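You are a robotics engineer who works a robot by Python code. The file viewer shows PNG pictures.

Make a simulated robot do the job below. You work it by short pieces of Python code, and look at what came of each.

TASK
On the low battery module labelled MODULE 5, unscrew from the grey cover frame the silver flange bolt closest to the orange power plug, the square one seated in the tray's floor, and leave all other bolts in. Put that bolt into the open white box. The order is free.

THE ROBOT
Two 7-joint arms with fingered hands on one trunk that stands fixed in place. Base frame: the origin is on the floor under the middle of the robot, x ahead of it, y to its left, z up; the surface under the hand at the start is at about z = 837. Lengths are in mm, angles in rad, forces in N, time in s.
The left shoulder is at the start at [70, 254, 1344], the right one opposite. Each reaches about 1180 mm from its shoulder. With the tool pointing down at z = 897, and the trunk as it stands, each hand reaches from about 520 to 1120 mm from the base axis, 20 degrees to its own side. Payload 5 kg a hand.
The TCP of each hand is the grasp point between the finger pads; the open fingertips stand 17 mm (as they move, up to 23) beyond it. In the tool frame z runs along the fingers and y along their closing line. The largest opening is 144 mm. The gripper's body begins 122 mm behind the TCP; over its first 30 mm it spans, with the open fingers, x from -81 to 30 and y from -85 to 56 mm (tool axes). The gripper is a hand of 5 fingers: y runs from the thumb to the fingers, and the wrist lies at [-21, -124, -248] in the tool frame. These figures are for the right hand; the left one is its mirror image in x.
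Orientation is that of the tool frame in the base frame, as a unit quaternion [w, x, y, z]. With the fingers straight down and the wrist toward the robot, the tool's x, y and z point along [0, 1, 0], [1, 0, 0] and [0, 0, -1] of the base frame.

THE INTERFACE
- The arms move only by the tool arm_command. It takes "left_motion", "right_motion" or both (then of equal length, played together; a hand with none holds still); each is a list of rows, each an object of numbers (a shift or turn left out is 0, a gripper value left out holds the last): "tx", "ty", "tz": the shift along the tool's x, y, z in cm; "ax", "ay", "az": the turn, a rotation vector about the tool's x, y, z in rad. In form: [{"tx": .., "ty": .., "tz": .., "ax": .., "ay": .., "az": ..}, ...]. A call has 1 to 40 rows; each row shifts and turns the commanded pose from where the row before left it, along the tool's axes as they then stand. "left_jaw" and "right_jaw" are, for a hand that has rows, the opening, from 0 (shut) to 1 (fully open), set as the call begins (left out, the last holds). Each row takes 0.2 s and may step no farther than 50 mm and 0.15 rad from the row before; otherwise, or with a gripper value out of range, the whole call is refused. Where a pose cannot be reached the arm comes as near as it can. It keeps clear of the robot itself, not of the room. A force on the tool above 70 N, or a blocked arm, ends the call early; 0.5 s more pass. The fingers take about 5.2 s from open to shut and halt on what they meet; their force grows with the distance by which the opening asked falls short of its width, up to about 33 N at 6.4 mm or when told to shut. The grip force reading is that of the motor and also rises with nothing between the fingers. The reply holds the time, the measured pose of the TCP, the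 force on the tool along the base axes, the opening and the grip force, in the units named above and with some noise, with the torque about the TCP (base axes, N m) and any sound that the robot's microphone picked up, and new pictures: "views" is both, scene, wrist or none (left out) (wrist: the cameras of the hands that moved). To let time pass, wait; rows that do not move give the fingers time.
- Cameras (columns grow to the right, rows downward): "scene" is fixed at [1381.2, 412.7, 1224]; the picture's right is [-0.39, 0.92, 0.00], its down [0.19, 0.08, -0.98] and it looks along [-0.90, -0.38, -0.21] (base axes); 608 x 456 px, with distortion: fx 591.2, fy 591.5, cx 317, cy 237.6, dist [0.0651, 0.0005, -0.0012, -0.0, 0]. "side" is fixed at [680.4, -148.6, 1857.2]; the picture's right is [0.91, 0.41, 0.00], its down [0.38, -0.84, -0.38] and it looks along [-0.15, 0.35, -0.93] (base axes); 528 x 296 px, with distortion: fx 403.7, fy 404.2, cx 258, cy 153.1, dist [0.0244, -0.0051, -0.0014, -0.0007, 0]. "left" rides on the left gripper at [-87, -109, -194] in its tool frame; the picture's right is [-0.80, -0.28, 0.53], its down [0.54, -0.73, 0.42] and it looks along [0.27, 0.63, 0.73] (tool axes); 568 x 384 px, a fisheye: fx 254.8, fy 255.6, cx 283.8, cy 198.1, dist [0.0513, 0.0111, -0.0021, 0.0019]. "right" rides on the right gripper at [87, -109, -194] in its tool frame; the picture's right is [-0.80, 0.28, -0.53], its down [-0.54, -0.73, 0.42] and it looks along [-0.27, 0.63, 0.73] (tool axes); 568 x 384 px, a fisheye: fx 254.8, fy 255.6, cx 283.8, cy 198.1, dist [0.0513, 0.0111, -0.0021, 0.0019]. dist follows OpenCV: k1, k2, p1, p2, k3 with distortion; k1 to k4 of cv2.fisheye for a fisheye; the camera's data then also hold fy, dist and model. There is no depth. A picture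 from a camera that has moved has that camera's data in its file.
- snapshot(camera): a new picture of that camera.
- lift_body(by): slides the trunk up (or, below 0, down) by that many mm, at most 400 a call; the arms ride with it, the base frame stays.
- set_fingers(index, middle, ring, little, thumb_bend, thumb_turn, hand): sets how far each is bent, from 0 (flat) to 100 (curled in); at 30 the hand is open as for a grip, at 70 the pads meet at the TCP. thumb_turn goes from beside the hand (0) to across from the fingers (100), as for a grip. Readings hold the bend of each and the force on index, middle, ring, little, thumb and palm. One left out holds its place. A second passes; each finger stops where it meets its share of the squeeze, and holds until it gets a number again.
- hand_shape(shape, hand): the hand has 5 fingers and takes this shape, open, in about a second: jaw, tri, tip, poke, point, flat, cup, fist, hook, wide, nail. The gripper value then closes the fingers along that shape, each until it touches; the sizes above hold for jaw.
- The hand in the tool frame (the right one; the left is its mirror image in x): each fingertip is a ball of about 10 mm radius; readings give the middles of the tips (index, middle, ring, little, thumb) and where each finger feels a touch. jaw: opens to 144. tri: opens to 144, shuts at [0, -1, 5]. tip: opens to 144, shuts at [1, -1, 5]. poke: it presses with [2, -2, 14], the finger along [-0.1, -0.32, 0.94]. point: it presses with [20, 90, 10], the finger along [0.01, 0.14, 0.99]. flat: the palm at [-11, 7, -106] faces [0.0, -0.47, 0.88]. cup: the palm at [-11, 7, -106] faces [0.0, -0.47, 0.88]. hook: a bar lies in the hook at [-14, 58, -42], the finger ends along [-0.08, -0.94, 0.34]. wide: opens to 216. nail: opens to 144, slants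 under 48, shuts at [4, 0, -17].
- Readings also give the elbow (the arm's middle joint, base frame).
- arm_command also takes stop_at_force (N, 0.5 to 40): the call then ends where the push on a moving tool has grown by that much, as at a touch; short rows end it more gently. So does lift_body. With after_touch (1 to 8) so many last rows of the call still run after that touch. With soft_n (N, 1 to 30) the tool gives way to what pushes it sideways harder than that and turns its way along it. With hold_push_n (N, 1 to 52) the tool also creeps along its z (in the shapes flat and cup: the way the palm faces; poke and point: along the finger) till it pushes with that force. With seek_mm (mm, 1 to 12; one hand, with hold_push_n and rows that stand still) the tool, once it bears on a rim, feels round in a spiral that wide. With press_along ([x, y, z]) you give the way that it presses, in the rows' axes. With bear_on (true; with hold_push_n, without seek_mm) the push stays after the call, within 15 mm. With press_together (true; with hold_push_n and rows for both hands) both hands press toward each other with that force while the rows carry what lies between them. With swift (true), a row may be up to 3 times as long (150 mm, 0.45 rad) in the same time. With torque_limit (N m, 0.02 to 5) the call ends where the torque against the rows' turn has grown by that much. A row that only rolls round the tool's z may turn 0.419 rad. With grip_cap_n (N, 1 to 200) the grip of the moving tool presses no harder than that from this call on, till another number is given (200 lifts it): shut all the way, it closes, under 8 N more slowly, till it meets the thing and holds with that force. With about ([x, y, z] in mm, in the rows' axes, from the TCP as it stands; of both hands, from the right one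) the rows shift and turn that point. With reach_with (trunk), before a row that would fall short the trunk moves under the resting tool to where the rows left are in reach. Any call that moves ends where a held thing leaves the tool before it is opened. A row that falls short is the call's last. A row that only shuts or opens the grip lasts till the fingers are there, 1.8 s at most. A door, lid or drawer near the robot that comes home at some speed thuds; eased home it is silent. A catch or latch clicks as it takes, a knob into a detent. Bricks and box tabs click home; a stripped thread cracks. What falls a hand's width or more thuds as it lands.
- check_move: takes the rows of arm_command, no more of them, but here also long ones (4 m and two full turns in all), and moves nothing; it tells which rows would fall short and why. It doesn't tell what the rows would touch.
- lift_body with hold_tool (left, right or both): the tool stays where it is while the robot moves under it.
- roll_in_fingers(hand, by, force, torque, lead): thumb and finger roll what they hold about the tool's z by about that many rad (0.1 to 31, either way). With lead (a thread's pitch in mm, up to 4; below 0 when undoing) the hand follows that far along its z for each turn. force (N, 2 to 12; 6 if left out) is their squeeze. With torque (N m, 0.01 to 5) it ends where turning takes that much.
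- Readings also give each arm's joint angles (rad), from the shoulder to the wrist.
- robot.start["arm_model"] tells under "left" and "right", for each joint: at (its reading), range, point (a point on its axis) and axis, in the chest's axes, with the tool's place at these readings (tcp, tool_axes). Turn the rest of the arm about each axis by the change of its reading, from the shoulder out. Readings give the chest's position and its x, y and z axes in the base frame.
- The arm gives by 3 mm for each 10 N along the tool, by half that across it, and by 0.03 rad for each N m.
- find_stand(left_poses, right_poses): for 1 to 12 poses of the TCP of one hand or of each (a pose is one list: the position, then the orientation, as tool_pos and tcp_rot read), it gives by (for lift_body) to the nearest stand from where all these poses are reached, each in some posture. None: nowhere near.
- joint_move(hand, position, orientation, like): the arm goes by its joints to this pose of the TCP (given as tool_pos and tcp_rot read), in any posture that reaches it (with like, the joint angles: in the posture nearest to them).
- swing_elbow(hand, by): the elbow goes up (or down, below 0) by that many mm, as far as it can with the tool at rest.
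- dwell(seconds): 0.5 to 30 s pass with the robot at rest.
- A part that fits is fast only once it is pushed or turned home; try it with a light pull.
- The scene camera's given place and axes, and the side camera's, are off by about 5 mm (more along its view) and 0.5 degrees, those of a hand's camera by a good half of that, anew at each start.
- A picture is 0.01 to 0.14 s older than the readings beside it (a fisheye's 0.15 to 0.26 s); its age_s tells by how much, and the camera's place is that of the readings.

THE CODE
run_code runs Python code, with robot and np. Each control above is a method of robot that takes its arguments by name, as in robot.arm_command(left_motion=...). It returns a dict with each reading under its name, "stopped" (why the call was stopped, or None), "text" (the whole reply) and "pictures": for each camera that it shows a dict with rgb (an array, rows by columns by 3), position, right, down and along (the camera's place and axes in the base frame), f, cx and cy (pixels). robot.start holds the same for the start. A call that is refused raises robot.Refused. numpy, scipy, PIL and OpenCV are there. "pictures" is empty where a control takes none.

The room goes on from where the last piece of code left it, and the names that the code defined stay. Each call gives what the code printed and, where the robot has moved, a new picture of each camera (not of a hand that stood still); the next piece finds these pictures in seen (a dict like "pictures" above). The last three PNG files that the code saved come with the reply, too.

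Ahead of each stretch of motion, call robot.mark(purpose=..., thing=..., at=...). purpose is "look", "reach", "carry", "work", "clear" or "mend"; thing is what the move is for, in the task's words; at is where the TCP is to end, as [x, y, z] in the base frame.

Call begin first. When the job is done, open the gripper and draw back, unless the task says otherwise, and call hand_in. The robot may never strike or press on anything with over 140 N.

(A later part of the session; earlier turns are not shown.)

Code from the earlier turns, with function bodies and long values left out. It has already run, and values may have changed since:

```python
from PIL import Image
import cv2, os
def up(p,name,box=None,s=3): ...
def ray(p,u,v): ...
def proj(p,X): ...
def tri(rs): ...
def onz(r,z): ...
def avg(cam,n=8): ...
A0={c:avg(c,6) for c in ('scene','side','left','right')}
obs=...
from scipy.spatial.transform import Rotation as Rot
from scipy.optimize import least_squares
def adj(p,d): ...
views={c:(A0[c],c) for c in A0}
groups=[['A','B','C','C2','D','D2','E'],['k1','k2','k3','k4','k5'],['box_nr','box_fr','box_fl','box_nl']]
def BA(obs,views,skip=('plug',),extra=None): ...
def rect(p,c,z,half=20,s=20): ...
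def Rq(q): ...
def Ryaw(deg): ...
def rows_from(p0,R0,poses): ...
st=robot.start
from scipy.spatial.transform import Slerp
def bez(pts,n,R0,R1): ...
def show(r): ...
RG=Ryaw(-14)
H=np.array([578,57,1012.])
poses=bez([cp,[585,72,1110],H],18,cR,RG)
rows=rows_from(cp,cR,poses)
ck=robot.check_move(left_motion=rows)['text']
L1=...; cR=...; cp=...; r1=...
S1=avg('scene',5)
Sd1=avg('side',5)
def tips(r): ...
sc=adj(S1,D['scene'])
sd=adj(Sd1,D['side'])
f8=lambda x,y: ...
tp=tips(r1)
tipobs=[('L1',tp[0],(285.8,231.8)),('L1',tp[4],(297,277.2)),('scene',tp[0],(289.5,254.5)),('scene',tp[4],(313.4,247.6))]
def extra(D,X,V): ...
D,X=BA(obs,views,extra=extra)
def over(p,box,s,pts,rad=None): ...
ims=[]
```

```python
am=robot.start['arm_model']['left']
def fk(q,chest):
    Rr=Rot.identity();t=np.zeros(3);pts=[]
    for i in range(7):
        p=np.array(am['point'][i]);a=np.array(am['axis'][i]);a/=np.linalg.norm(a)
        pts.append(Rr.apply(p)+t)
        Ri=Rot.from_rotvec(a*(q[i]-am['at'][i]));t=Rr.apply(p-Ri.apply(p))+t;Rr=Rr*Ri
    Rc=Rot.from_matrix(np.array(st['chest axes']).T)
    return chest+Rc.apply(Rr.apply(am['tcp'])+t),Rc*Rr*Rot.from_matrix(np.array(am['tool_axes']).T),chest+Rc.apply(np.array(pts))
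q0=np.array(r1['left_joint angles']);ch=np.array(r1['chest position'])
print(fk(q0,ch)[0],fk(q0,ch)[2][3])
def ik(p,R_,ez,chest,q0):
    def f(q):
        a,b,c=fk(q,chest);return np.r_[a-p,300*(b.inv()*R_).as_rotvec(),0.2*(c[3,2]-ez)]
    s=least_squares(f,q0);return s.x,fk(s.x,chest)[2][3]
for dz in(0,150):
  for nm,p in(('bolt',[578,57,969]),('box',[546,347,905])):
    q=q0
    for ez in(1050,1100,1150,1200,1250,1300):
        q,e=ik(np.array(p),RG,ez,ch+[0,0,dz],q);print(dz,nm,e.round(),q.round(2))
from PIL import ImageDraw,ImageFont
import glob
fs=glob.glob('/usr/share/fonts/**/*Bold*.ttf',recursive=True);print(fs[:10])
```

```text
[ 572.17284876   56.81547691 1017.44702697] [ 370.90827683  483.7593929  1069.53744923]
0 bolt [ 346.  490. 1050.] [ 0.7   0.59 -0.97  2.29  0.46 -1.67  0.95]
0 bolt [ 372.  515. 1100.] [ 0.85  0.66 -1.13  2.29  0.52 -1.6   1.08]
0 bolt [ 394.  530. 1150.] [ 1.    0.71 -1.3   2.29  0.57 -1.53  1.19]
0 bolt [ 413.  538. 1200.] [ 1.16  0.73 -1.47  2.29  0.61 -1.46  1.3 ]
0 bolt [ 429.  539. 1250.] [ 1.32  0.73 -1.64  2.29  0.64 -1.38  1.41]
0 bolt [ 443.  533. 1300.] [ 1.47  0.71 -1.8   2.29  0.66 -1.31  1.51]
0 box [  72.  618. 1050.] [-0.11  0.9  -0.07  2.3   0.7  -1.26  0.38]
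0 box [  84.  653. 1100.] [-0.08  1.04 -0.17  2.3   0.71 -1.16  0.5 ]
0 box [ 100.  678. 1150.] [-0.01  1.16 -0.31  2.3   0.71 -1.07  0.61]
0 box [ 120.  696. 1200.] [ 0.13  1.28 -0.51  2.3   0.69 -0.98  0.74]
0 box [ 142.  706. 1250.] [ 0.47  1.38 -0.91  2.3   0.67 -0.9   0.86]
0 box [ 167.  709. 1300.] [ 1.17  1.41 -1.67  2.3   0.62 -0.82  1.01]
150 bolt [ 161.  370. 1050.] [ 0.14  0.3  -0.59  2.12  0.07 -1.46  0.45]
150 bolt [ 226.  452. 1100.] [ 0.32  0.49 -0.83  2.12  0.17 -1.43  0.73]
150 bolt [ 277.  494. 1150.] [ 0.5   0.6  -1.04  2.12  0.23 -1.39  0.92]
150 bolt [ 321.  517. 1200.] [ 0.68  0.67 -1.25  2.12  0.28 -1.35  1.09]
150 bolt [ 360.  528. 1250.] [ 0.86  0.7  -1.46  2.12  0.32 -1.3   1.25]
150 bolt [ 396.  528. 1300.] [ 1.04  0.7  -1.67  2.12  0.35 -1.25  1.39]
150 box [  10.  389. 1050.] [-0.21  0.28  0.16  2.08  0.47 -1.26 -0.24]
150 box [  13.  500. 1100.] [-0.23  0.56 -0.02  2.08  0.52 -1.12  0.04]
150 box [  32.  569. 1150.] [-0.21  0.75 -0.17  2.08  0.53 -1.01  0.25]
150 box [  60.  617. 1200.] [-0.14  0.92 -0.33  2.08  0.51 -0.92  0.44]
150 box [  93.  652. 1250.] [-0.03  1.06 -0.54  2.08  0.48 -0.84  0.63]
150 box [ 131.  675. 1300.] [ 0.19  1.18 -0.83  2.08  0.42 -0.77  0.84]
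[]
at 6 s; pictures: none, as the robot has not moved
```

```python
robot.mark(purpose='reach',thing='silver flange bolt closest to the orange power plug',at=[580,56.5,971])
r=robot.swing_elbow(hand='left',by=160);show(r)
if r['left_elbow'][2]>1150:
    pc=np.array([-2,-1.3,0])
    G=X['A']-RG.apply(pc);G[2]=983
    poses=bez([cp,G],5,cR,RG)
    r=robot.arm_command(left_motion=rows_from(cp,cR,poses),left_jaw=0.13);show(r);cp,cR=poses[-1];print(cp)
    r2=r;L2=avg('left',6);S2=avg('scene',6);tp2=tips(r2)
    Image.fromarray(np.hstack([over(adj(L2,D['left']),(260,210,340,295),10,[tp2[0],tp2[4],X['A']],[9.3,10,5.5]),over(adj(S2,D['scene']),(260,220,340,305),10,[tp2[0],tp2[4],X['A']],[9.3,10,5.5])])).save('a.png')
    Image.fromarray(rect(adj(L2,D['left']),[672,-4],X['A'][2]-10,40,10)).rotate(-39.5,Image.BICUBIC).save('b.png')
```

```text
time_s: 7.7
left_tool_pos: [578.8, 58.2, 1012.3]
left_tcp_rot: [0.001, 0.788, 0.616, 0.002]
left_ft_force: [-0.6, 0.4, -1.0]
left_wrist_torque: [0.01, 0.01, 0.01]
left_opening: 31.5
left_finger_force: 0.1
left_shape: tip
left_bend: [62.0, 93.0, 95.0, 96.0, 62.0, 100.0]
left_finger forces: [0.0, 0.0, 0.1, 0.0, 0.1, 0.1]
left_fingertips: [[-8.9, 22.9, 5.9], [19.8, -5.6, -66.4], [35.6, -10.4, -78.4], [51.6, -11.9, -87.5], [0.2, -25.9, 3.9]]
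left_joint angles: [1.229, 0.726, -1.426, 2.335, 0.693, -1.518, 1.312]
left_elbow: [424.7, 536.9, 1221.9]
chest position: [8.6, 0.1, 1343.9]
time_s: 9.1
left_tool_pos: [578.8, 57.6, 984.9]
left_tcp_rot: [0.001, 0.789, 0.615, 0.0]
left_ft_force: [1.1, -0.1, 0.0]
left_wrist_torque: [0.01, 0.0, -0.02]
left_opening: 28.9
left_finger_force: 0.1
left_shape: tip
left_bend: [62.0, 93.0, 95.0, 96.0, 65.0, 100.0]
left_finger forces: [0.0, 0.0, 0.0, 0.0, 0.0, 0.0]
left_fingertips: [[-9.7, 23.7, 5.8], [19.7, -5.9, -67.5], [37.1, -9.9, -78.0], [51.6, -11.9, -87.5], [0.1, -21.0, 5.2]]
left_joint angles: [1.183, 0.73, -1.45, 2.316, 0.634, -1.485, 1.309]
left_elbow: [417.1, 538.2, 1204.9]
left joints allow a turn about the tool's z of: [4.189, -1.571]
chest position: [8.6, 0.1, 1344.0]
[580.02993073  56.46476765 983.        ]
at 12 s; pictures: scene, left, side, a.png, b.png
```

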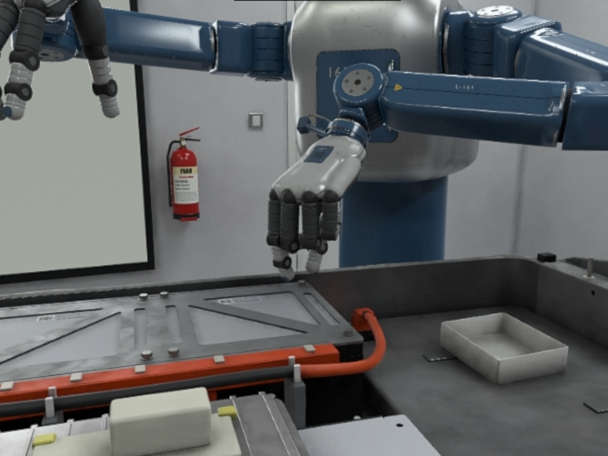

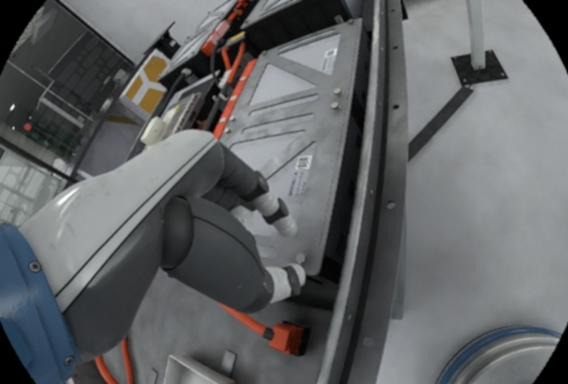

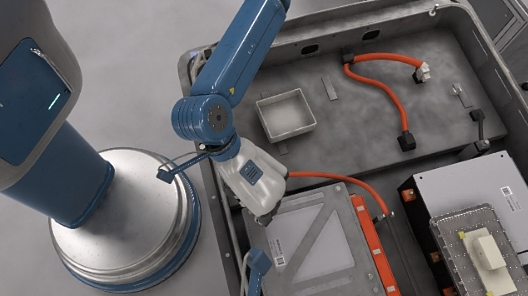

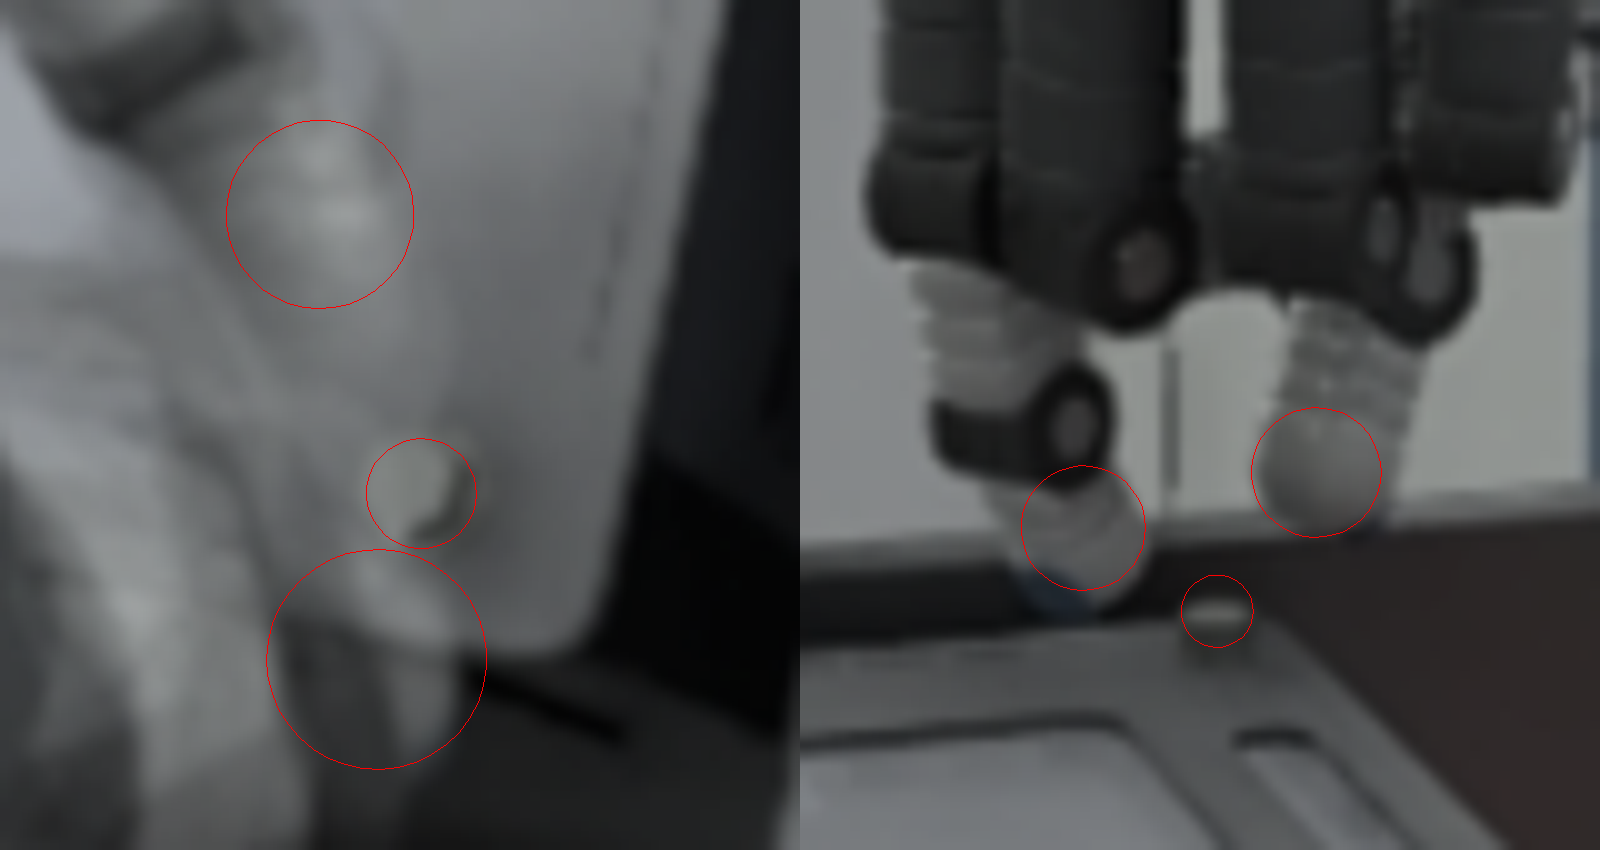

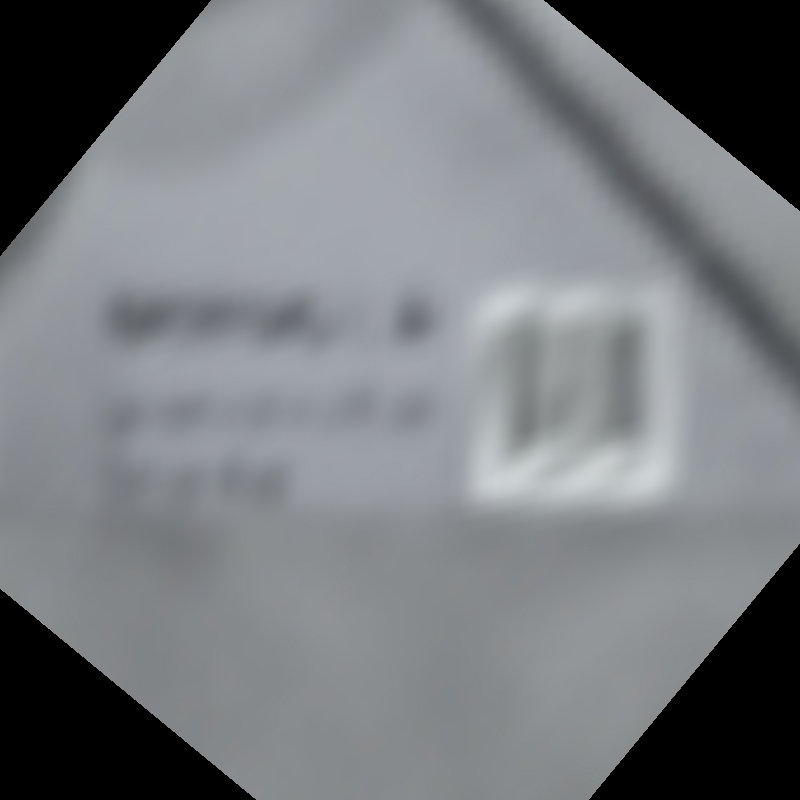

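```python
s=robot.snapshot(camera='left');print(s.keys());show(s)
L2=avg('left',6);S2=avg('scene',6)
s=robot.snapshot(camera='left');show(s)
if 'left_fingertips' in s: r2=s
else:
    print(robot.check_move(left_motion=[{'tx':0}])['text'])
tp2=tips(r2)
Image.fromarray(np.hstack([over(adj(L2,D['left']),(260,210,340,295),10,[tp2[0],tp2[4],X['A']],[9.3,10,5.5]),over(adj(S2,D['scene']),(260,220,340,305),10,[tp2[0],tp2[4],X['A']],[9.3,10,5.5])])).save('a.png')
```

```text
dict_keys(['stopped', 'text', 'taken', 'pictures'])
taken
taken
every row is in reach
left fingertips at the last pose, as now bent (base frame): [[592.0, 43.0, 978.0], [578.0, 78.0, 1052.0], [578.0, 94.0, 1062.0], [580.0, 110.0, 1071.0], [564.0, 61.0, 981.0]]
at 12 s; pictures: scene, side, a.png
```

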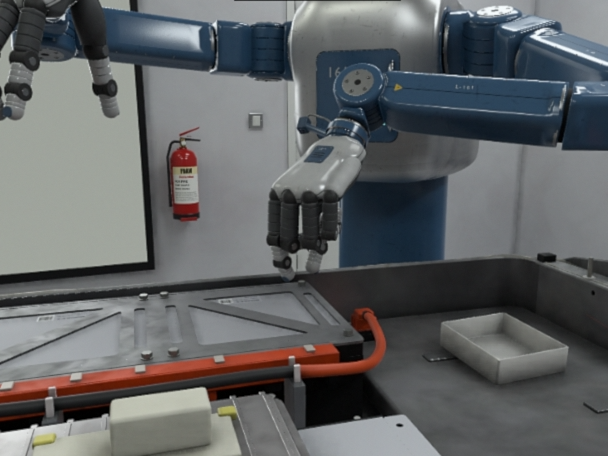

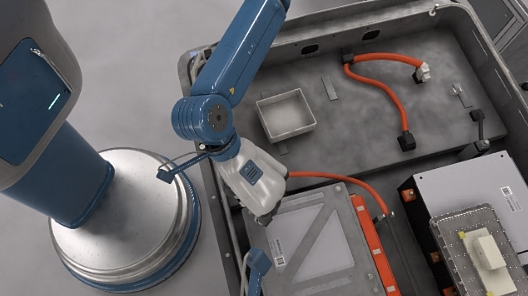

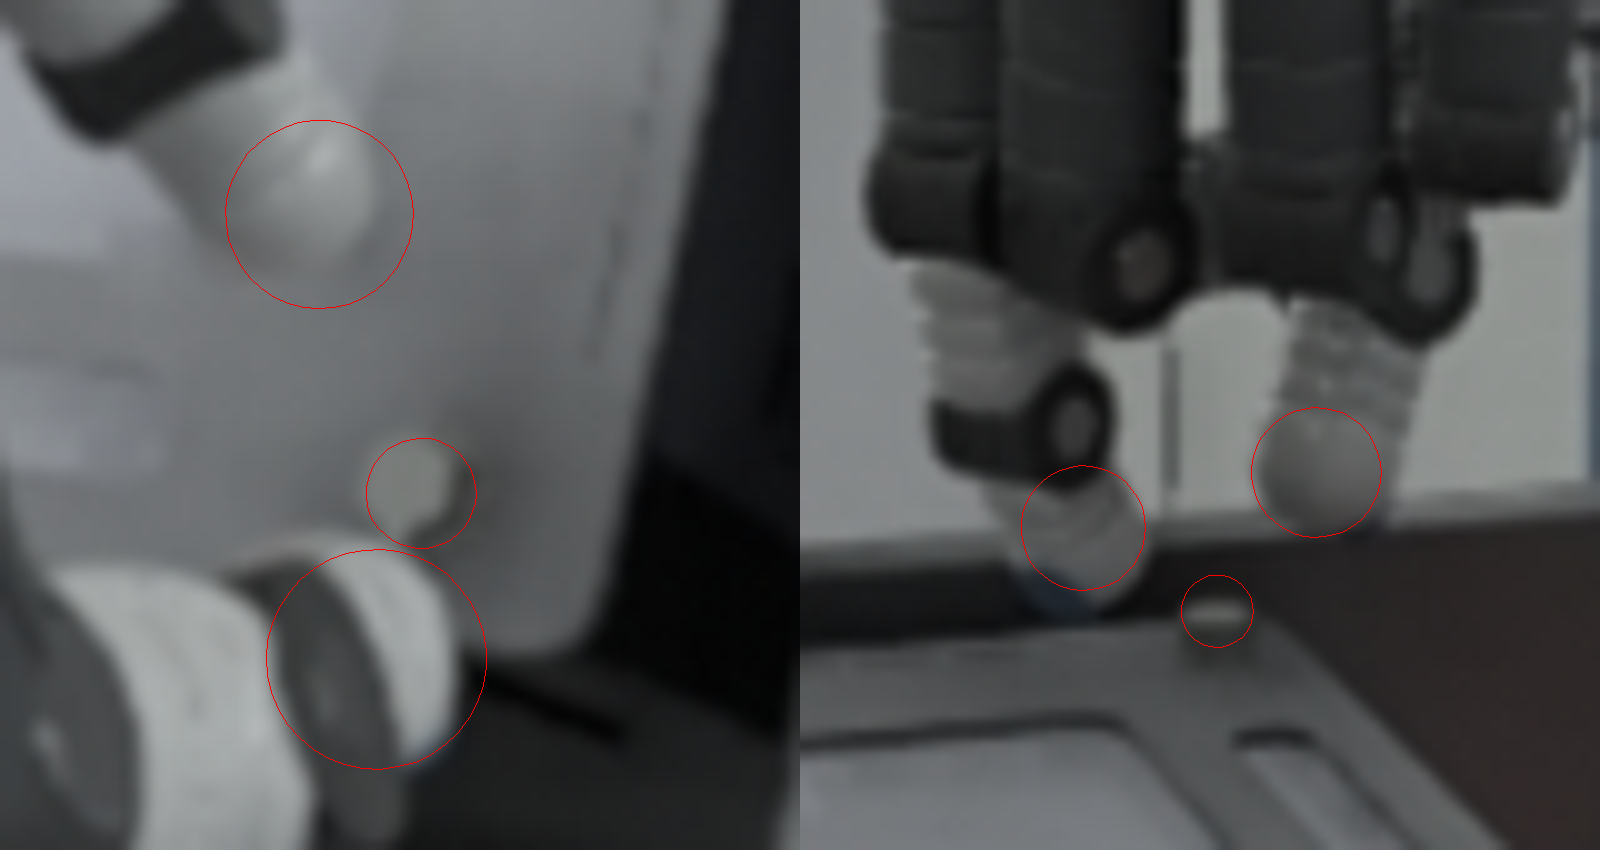

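```python
def brief(r):
    print(r['time_s'],r['left_tool_pos'],'F',r['left_ft_force'],'op',r['left_opening'],'ff',r['left_finger forces'],'idx',r['left_fingertips'][0],'th',r['left_fingertips'][4],r['stopped'])
for i in range(3):
    r=robot.dwell(seconds=0.5);brief(r)
```

```text
13.0 [578.8, 57.6, 985.0] F [-0.2, 0.3, -0.1] op 20.4 ff [0.0, 0.0, 0.0, 0.0, 0.0, 0.0] idx [-8.5, 16.0, 4.8] th [0.1, -17.0, 3.0] None
13.5 [578.8, 57.5, 985.0] F [0.2, 0.4, -0.1] op 17.6 ff [0.0, 0.0, 0.1, 0.0, 0.1, 0.1] idx [-11.2, 20.2, 7.2] th [0.1, -20.5, 3.1] None
14.0 [578.8, 57.6, 985.0] F [0.5, -0.3, 0.2] op 17.7 ff [0.0, 0.0, 0.0, 0.1, 0.1, 0.0] idx [-11.2, 21.5, 7.2] th [0.1, -20.5, 3.1] None
at 14 s; pictures: scene, left, side
```

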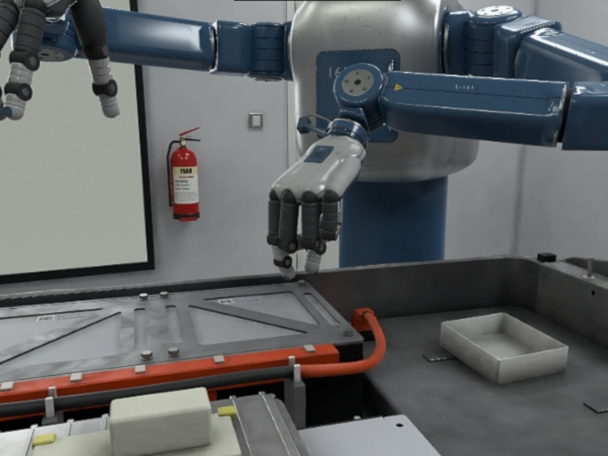

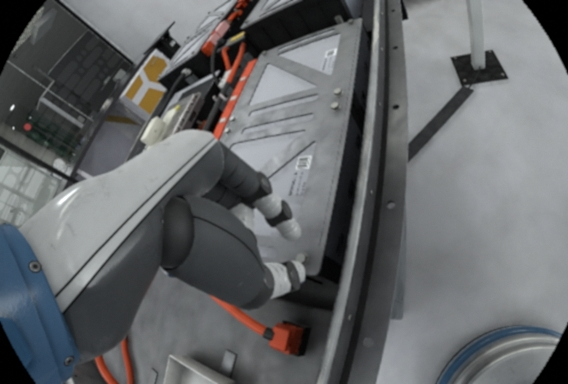

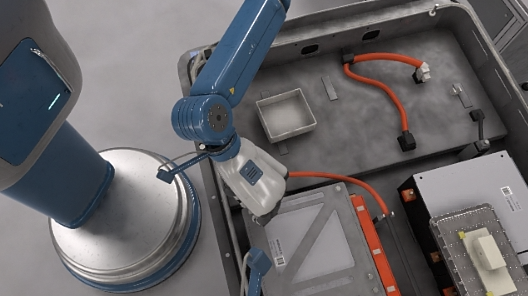

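```python
for i in range(4):
    r=robot.dwell(seconds=0.6);brief(r)
show(r)
r2=r;tp2=tips(r2)
L2=avg('left',1);S2=avg('scene',1)
Image.fromarray(np.hstack([over(adj(L2,D['left']),(260,210,340,295),10,[tp2[0],tp2[4],X['A']],[9.3,10,5.5]),over(adj(S2,D['scene']),(260,220,340,305),10,[tp2[0],tp2[4],X['A']],[9.3,10,5.5])])).save('a.png')
```

```text
14.6 [578.8, 57.6, 985.0] F [0.0, -0.3, 0.2] op 18.1 ff [0.1, 0.0, 0.0, 0.0, 0.1, 0.0] idx [-11.2, 21.5, 7.2] th [0.1, -20.5, 3.1] None
15.2 [578.8, 57.6, 985.0] F [0.0, 0.8, 0.8] op 18.1 ff [0.1, 0.1, 0.0, 0.1, 0.0, 0.0] idx [-11.2, 21.5, 7.2] th [0.1, -20.5, 3.1] None
15.8 [578.8, 57.6, 985.0] F [-0.1, 0.3, 0.0] op 18.0 ff [0.0, 0.0, 0.0, 0.0, 0.0, 0.1] idx [-10.8, 20.3, 7.3] th [-0.3, -21.1, 3.7] None
16.4 [578.8, 57.6, 985.0] F [-0.3, 0.1, 0.8] op 21.3 ff [0.1, 0.0, 0.0, 0.0, 0.0, 0.0] idx [-11.1, 18.7, 6.2] th [-0.3, -21.1, 3.7] None
time_s: 16.4
left_tool_pos: [578.8, 57.6, 985.0]
left_tcp_rot: [0.001, 0.789, 0.615, 0.0]
left_ft_force: [-0.3, 0.1, 0.8]
left_mean force: [-0.05, -0.15, 0.19]
left_wrist_torque: [0.02, 0.03, 0.0]
left_opening: 21.3
left_finger_force: 0.0
left_shape: tip
left_bend: [65.0, 93.0, 95.0, 96.0, 65.0, 100.0]
left_finger forces: [0.1, 0.0, 0.0, 0.0, 0.0, 0.0]
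left_fingertips: [[-11.1, 18.7, 6.2], [20.6, -6.0, -66.7], [36.8, -9.9, -77.5], [52.8, -11.0, -86.6], [-0.3, -21.1, 3.7]]
left_joint angles: [1.183, 0.73, -1.45, 2.316, 0.634, -1.485, 1.309]
left_elbow: [417.1, 538.2, 1204.9]
chest position: [8.6, 0.1, 1344.0]
at 16 s; pictures: scene, left, side, a.png
```

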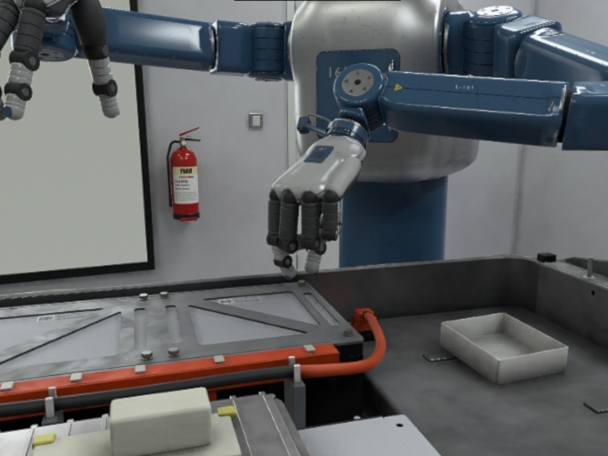

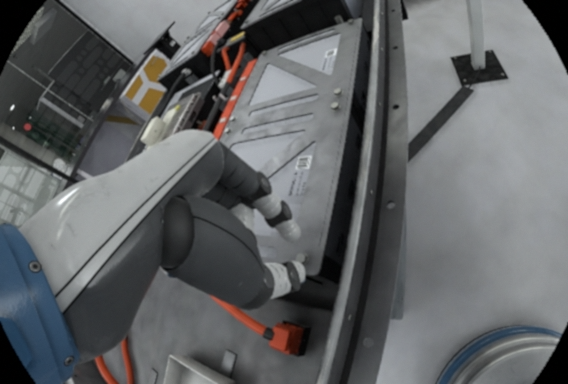

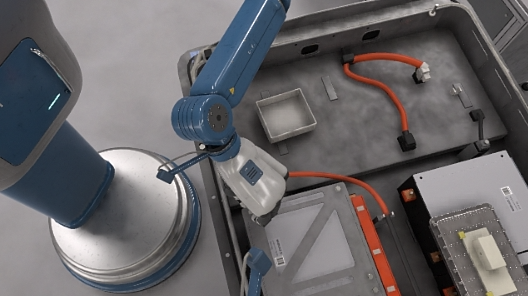

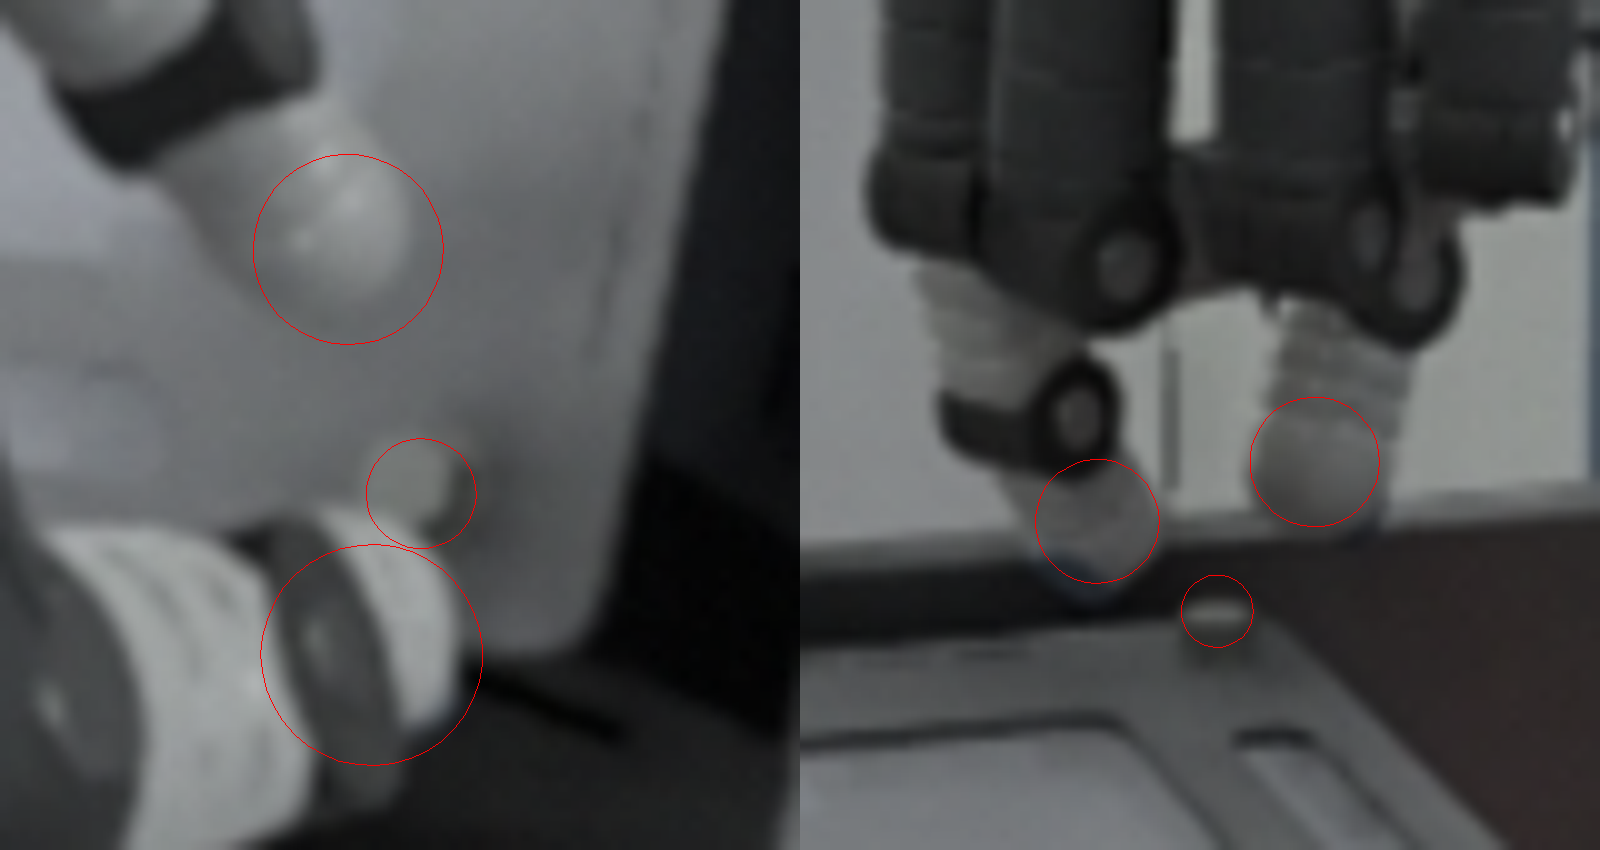

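```python
robot.mark(purpose='reach',thing='silver flange bolt closest to the orange power plug',at=[580,58,971])
rows=[{'tx':0.04,'ty':0.06,'tz':0.35},{'tx':0.03,'ty':0.05,'tz':0.35},{'tz':0.25}]+[{'tz':0.1}]*10
r=robot.arm_command(left_motion=rows,stop_at_force=2.5);show(r)
def pic(r,name='a.png',n=1,circ=True):
    global Lc,Sc
    tp=tips(r);Lc=avg('left',n);Sc=avg('scene',n)
    pts=[tp[0],tp[4],X['A']] if circ else []
    Image.fromarray(np.hstack([over(adj(Lc,D['left']),(255,210,335,295),10,pts,[9.3,10,5.5]),over(adj(Sc,D['scene']),(260,225,340,310),10,pts,[9.3,10,5.5])])).save(name)
pic(r)
```

```text
time_s: 18.8
left_tool_pos: [579.5, 56.1, 970.3]
left_tcp_rot: [0.002, 0.789, 0.615, 0.001]
left_ft_force: [0.4, -0.5, 0.9]
left_wrist_torque: [-0.04, -0.02, 0.03]
left_opening: 19.6
left_finger_force: 0.1
left_shape: tip
left_bend: [65.0, 94.0, 95.0, 96.0, 65.0, 100.0]
left_finger forces: [1.5, 0.0, 0.1, 0.0, 0.0, 0.1]
left_fingertips: [[-6.8, 18.6, 6.5], [21.3, -6.7, -68.5], [36.8, -9.9, -77.5], [52.8, -11.0, -86.6], [-0.3, -21.1, 3.7]]
left_touch: [[-12.3, 21.0, 18.0], -, -, -, -]
left_joint angles: [1.161, 0.728, -1.459, 2.304, 0.604, -1.47, 1.307]
left_elbow: [412.4, 539.8, 1198.7]
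left joints allow a turn about the tool's z of: [4.189, -1.571]
chest position: [8.4, 0.1, 1344.0]
stopped in row 10 (left hand): the force on the tool changed by as much as was asked; the commanded pose now lies on the row's line, as far along as the tool got
at 19 s; pictures: scene, left, side, a.png
```

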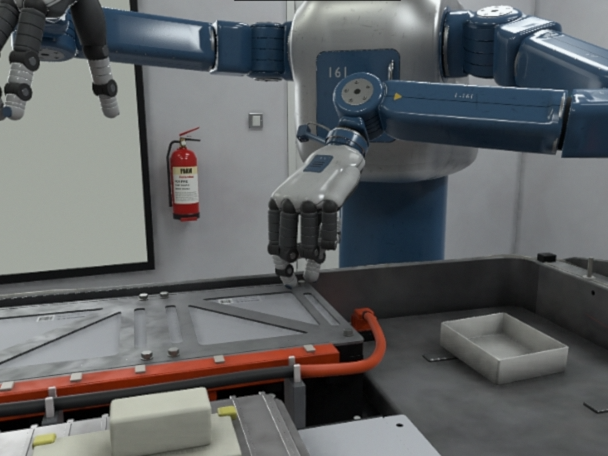

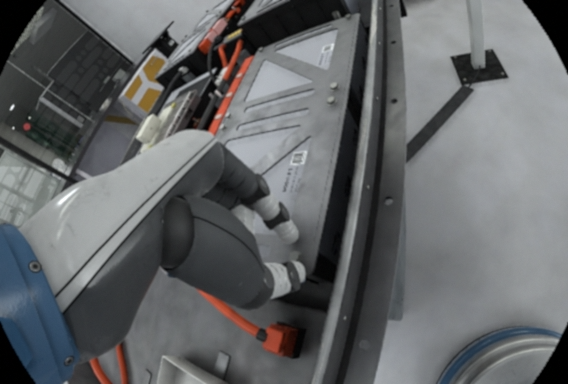

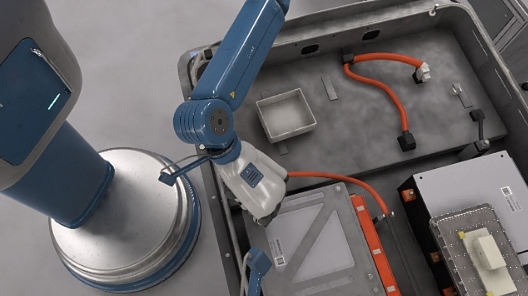

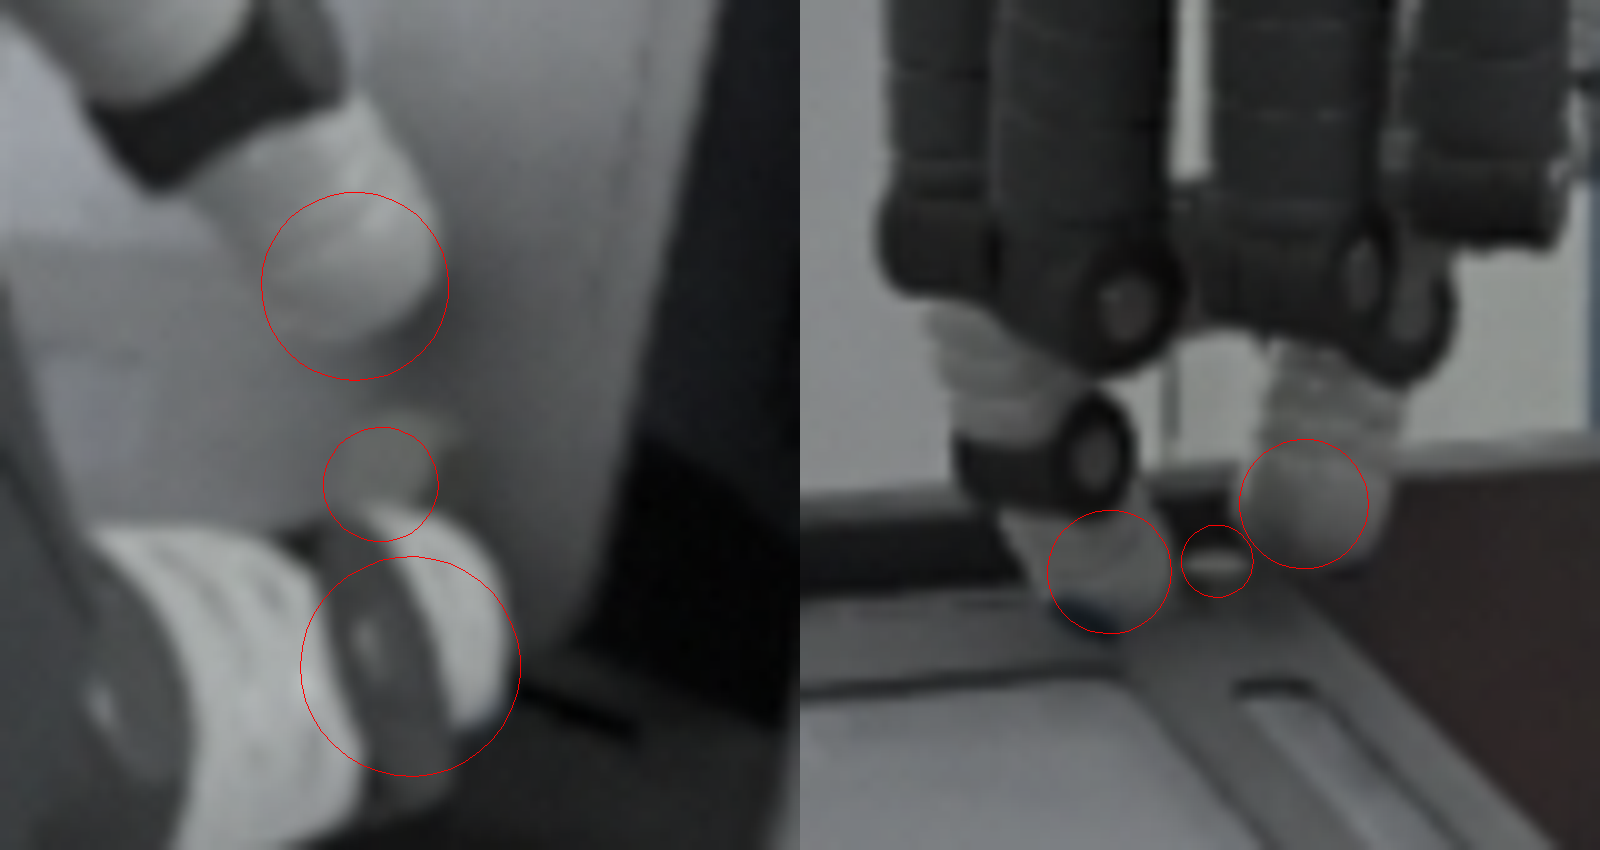

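```python
robot.mark(purpose='reach',thing='silver flange bolt closest to the orange power plug',at=[580,56,971])
r=robot.arm_command(left_motion=[{'tx':0.03,'ty':0.05,'tz':-0.04}]+[{'tz':0}]*5,left_jaw=0,grip_cap_n=7);show(r)
pic(r)
```

```text
time_s: 21.0
left_tool_pos: [580.7, 57.4, 972.5]
left_tcp_rot: [0.002, 0.789, 0.615, 0.001]
left_ft_force: [-1.8, -0.6, 4.7]
left_mean force: [-0.84, -0.3, 3.7]
left_wrist_torque: [-0.01, 0.0, -0.03]
left_opening: 0.3
left_finger_force: 4.7
left_shape: tip
left_bend: [70.0, 98.0, 99.0, 100.0, 70.0, 100.0]
left_finger forces: [4.0, 0.1, 0.0, 0.0, 4.6, 0.0]
left_fingertips: [[-1.9, 7.0, 5.0], [12.1, -4.6, -77.0], [35.0, -9.5, -88.1], [51.7, -9.3, -95.9], [1.4, -12.2, 3.9]]
left_touch: [[-2.6, 1.5, 9.8], -, -, -, [-0.9, -6.3, 11.0]]
left_joint angles: [1.164, 0.73, -1.457, 2.304, 0.609, -1.471, 1.306]
left_elbow: [413.5, 539.1, 1201.5]
left joints allow a turn about the tool's z of: [4.189, -1.571]
chest position: [6.5, -0.1, 1343.9]
at 21 s; pictures: scene, left, side, a.png
```

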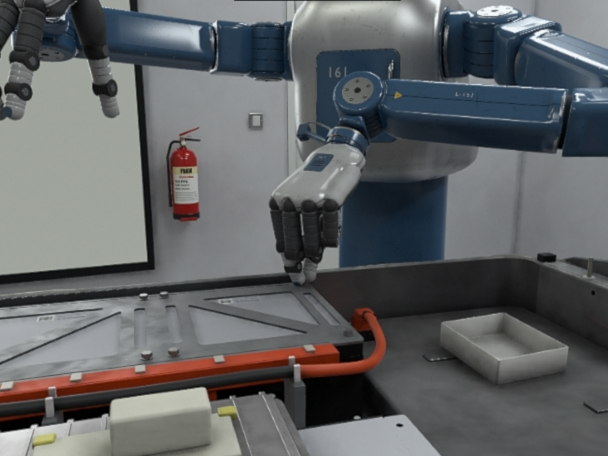

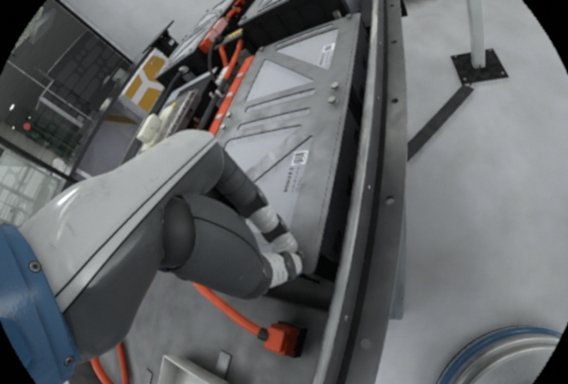

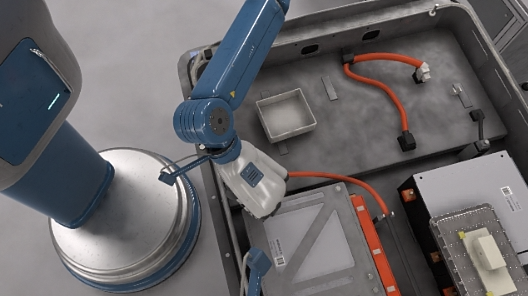

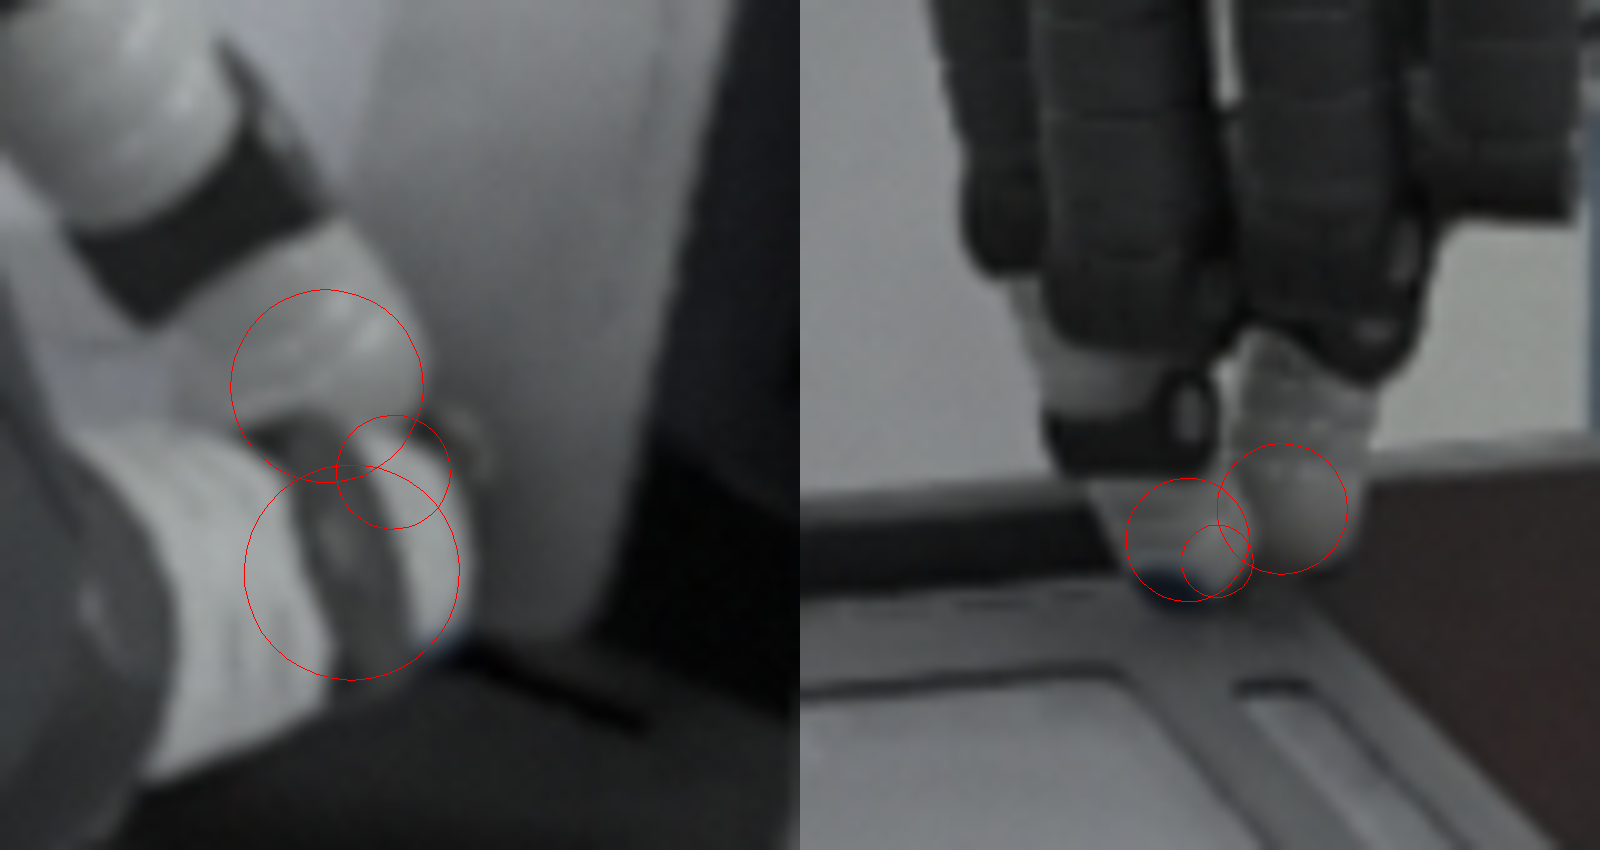

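```python
robot.mark(purpose='work',thing='silver flange bolt closest to the orange power plug',at=[580,56,970])
r=robot.arm_command(left_motion=[{'tz':0},{'tx':-0.08,'ty':-0.03},{'tx':-0.04,'tz':0.06},{'tz':0.06}],left_jaw=0.1,grip_cap_n=200);show(r)
if abs(r['left_ft_force'][2])<7:
    r=robot.roll_in_fingers(hand='left',by=-6.28,force=7,lead=-1.0);show(r)
pic(r,circ=False)
```

```text
time_s: 23.6
left_tool_pos: [581.2, 57.3, 971.3]
left_tcp_rot: [0.002, 0.788, 0.616, 0.001]
left_ft_force: [0.9, 0.2, 2.5]
left_wrist_torque: [-0.03, -0.08, 0.03]
left_opening: 14.1
left_finger_force: 0.0
left_shape: tip
left_bend: [64.0, 93.0, 95.0, 96.0, 66.0, 100.0]
left_finger forces: [2.3, 0.1, 0.1, 0.1, 0.1, 0.0]
left_fingertips: [[-1.6, 18.0, 6.5], [11.7, -5.0, -67.7], [35.0, -10.2, -79.0], [50.9, -12.0, -87.7], [0.5, -18.5, 3.6]]
left_touch: [[-4.9, 20.4, 18.7], -, -, -, -]
left_joint angles: [1.161, 0.726, -1.457, 2.304, 0.604, -1.473, 1.307]
left_elbow: [417.8, 541.0, 1198.5]
left joints allow a turn about the tool's z of: [4.189, -1.571]
chest position: [7.0, 0.2, 1343.9]
time_s: 41.2
left_tool_pos: [579.4, 56.6, 976.1]
left_tcp_rot: [-0.001, 0.925, -0.38, -0.003]
left_ft_force: [-0.7, 0.3, -0.5]
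left_mean force: [0.05, 0.17, 0.11]
left_wrist_torque: [-0.01, 0.01, 0.05]
left_opening: 0.0
left_finger_force: 6.4
left_shape: tip
left_bend: [69.0, 99.0, 100.0, 100.0, 70.0, 100.0]
left_finger forces: [0.0, 0.0, 0.1, 0.0, 0.0, 0.1]
left_fingertips: [[-1.7, 8.7, 6.0], [11.5, -5.3, -80.1], [35.0, -8.7, -89.2], [52.7, -9.0, -97.9], [-0.1, -8.5, 5.2]]
left_joint angles: [1.487, 0.628, -1.707, 1.756, 2.11, -1.223, -1.381]
left_elbow: [468.1, 501.9, 1304.3]
chest position: [8.8, -0.2, 1343.3]
fingers rolled: -1.047
strokes: 1
stopped: the grip shut on nothing
at 41 s; pictures: scene, left, side, a.png
```

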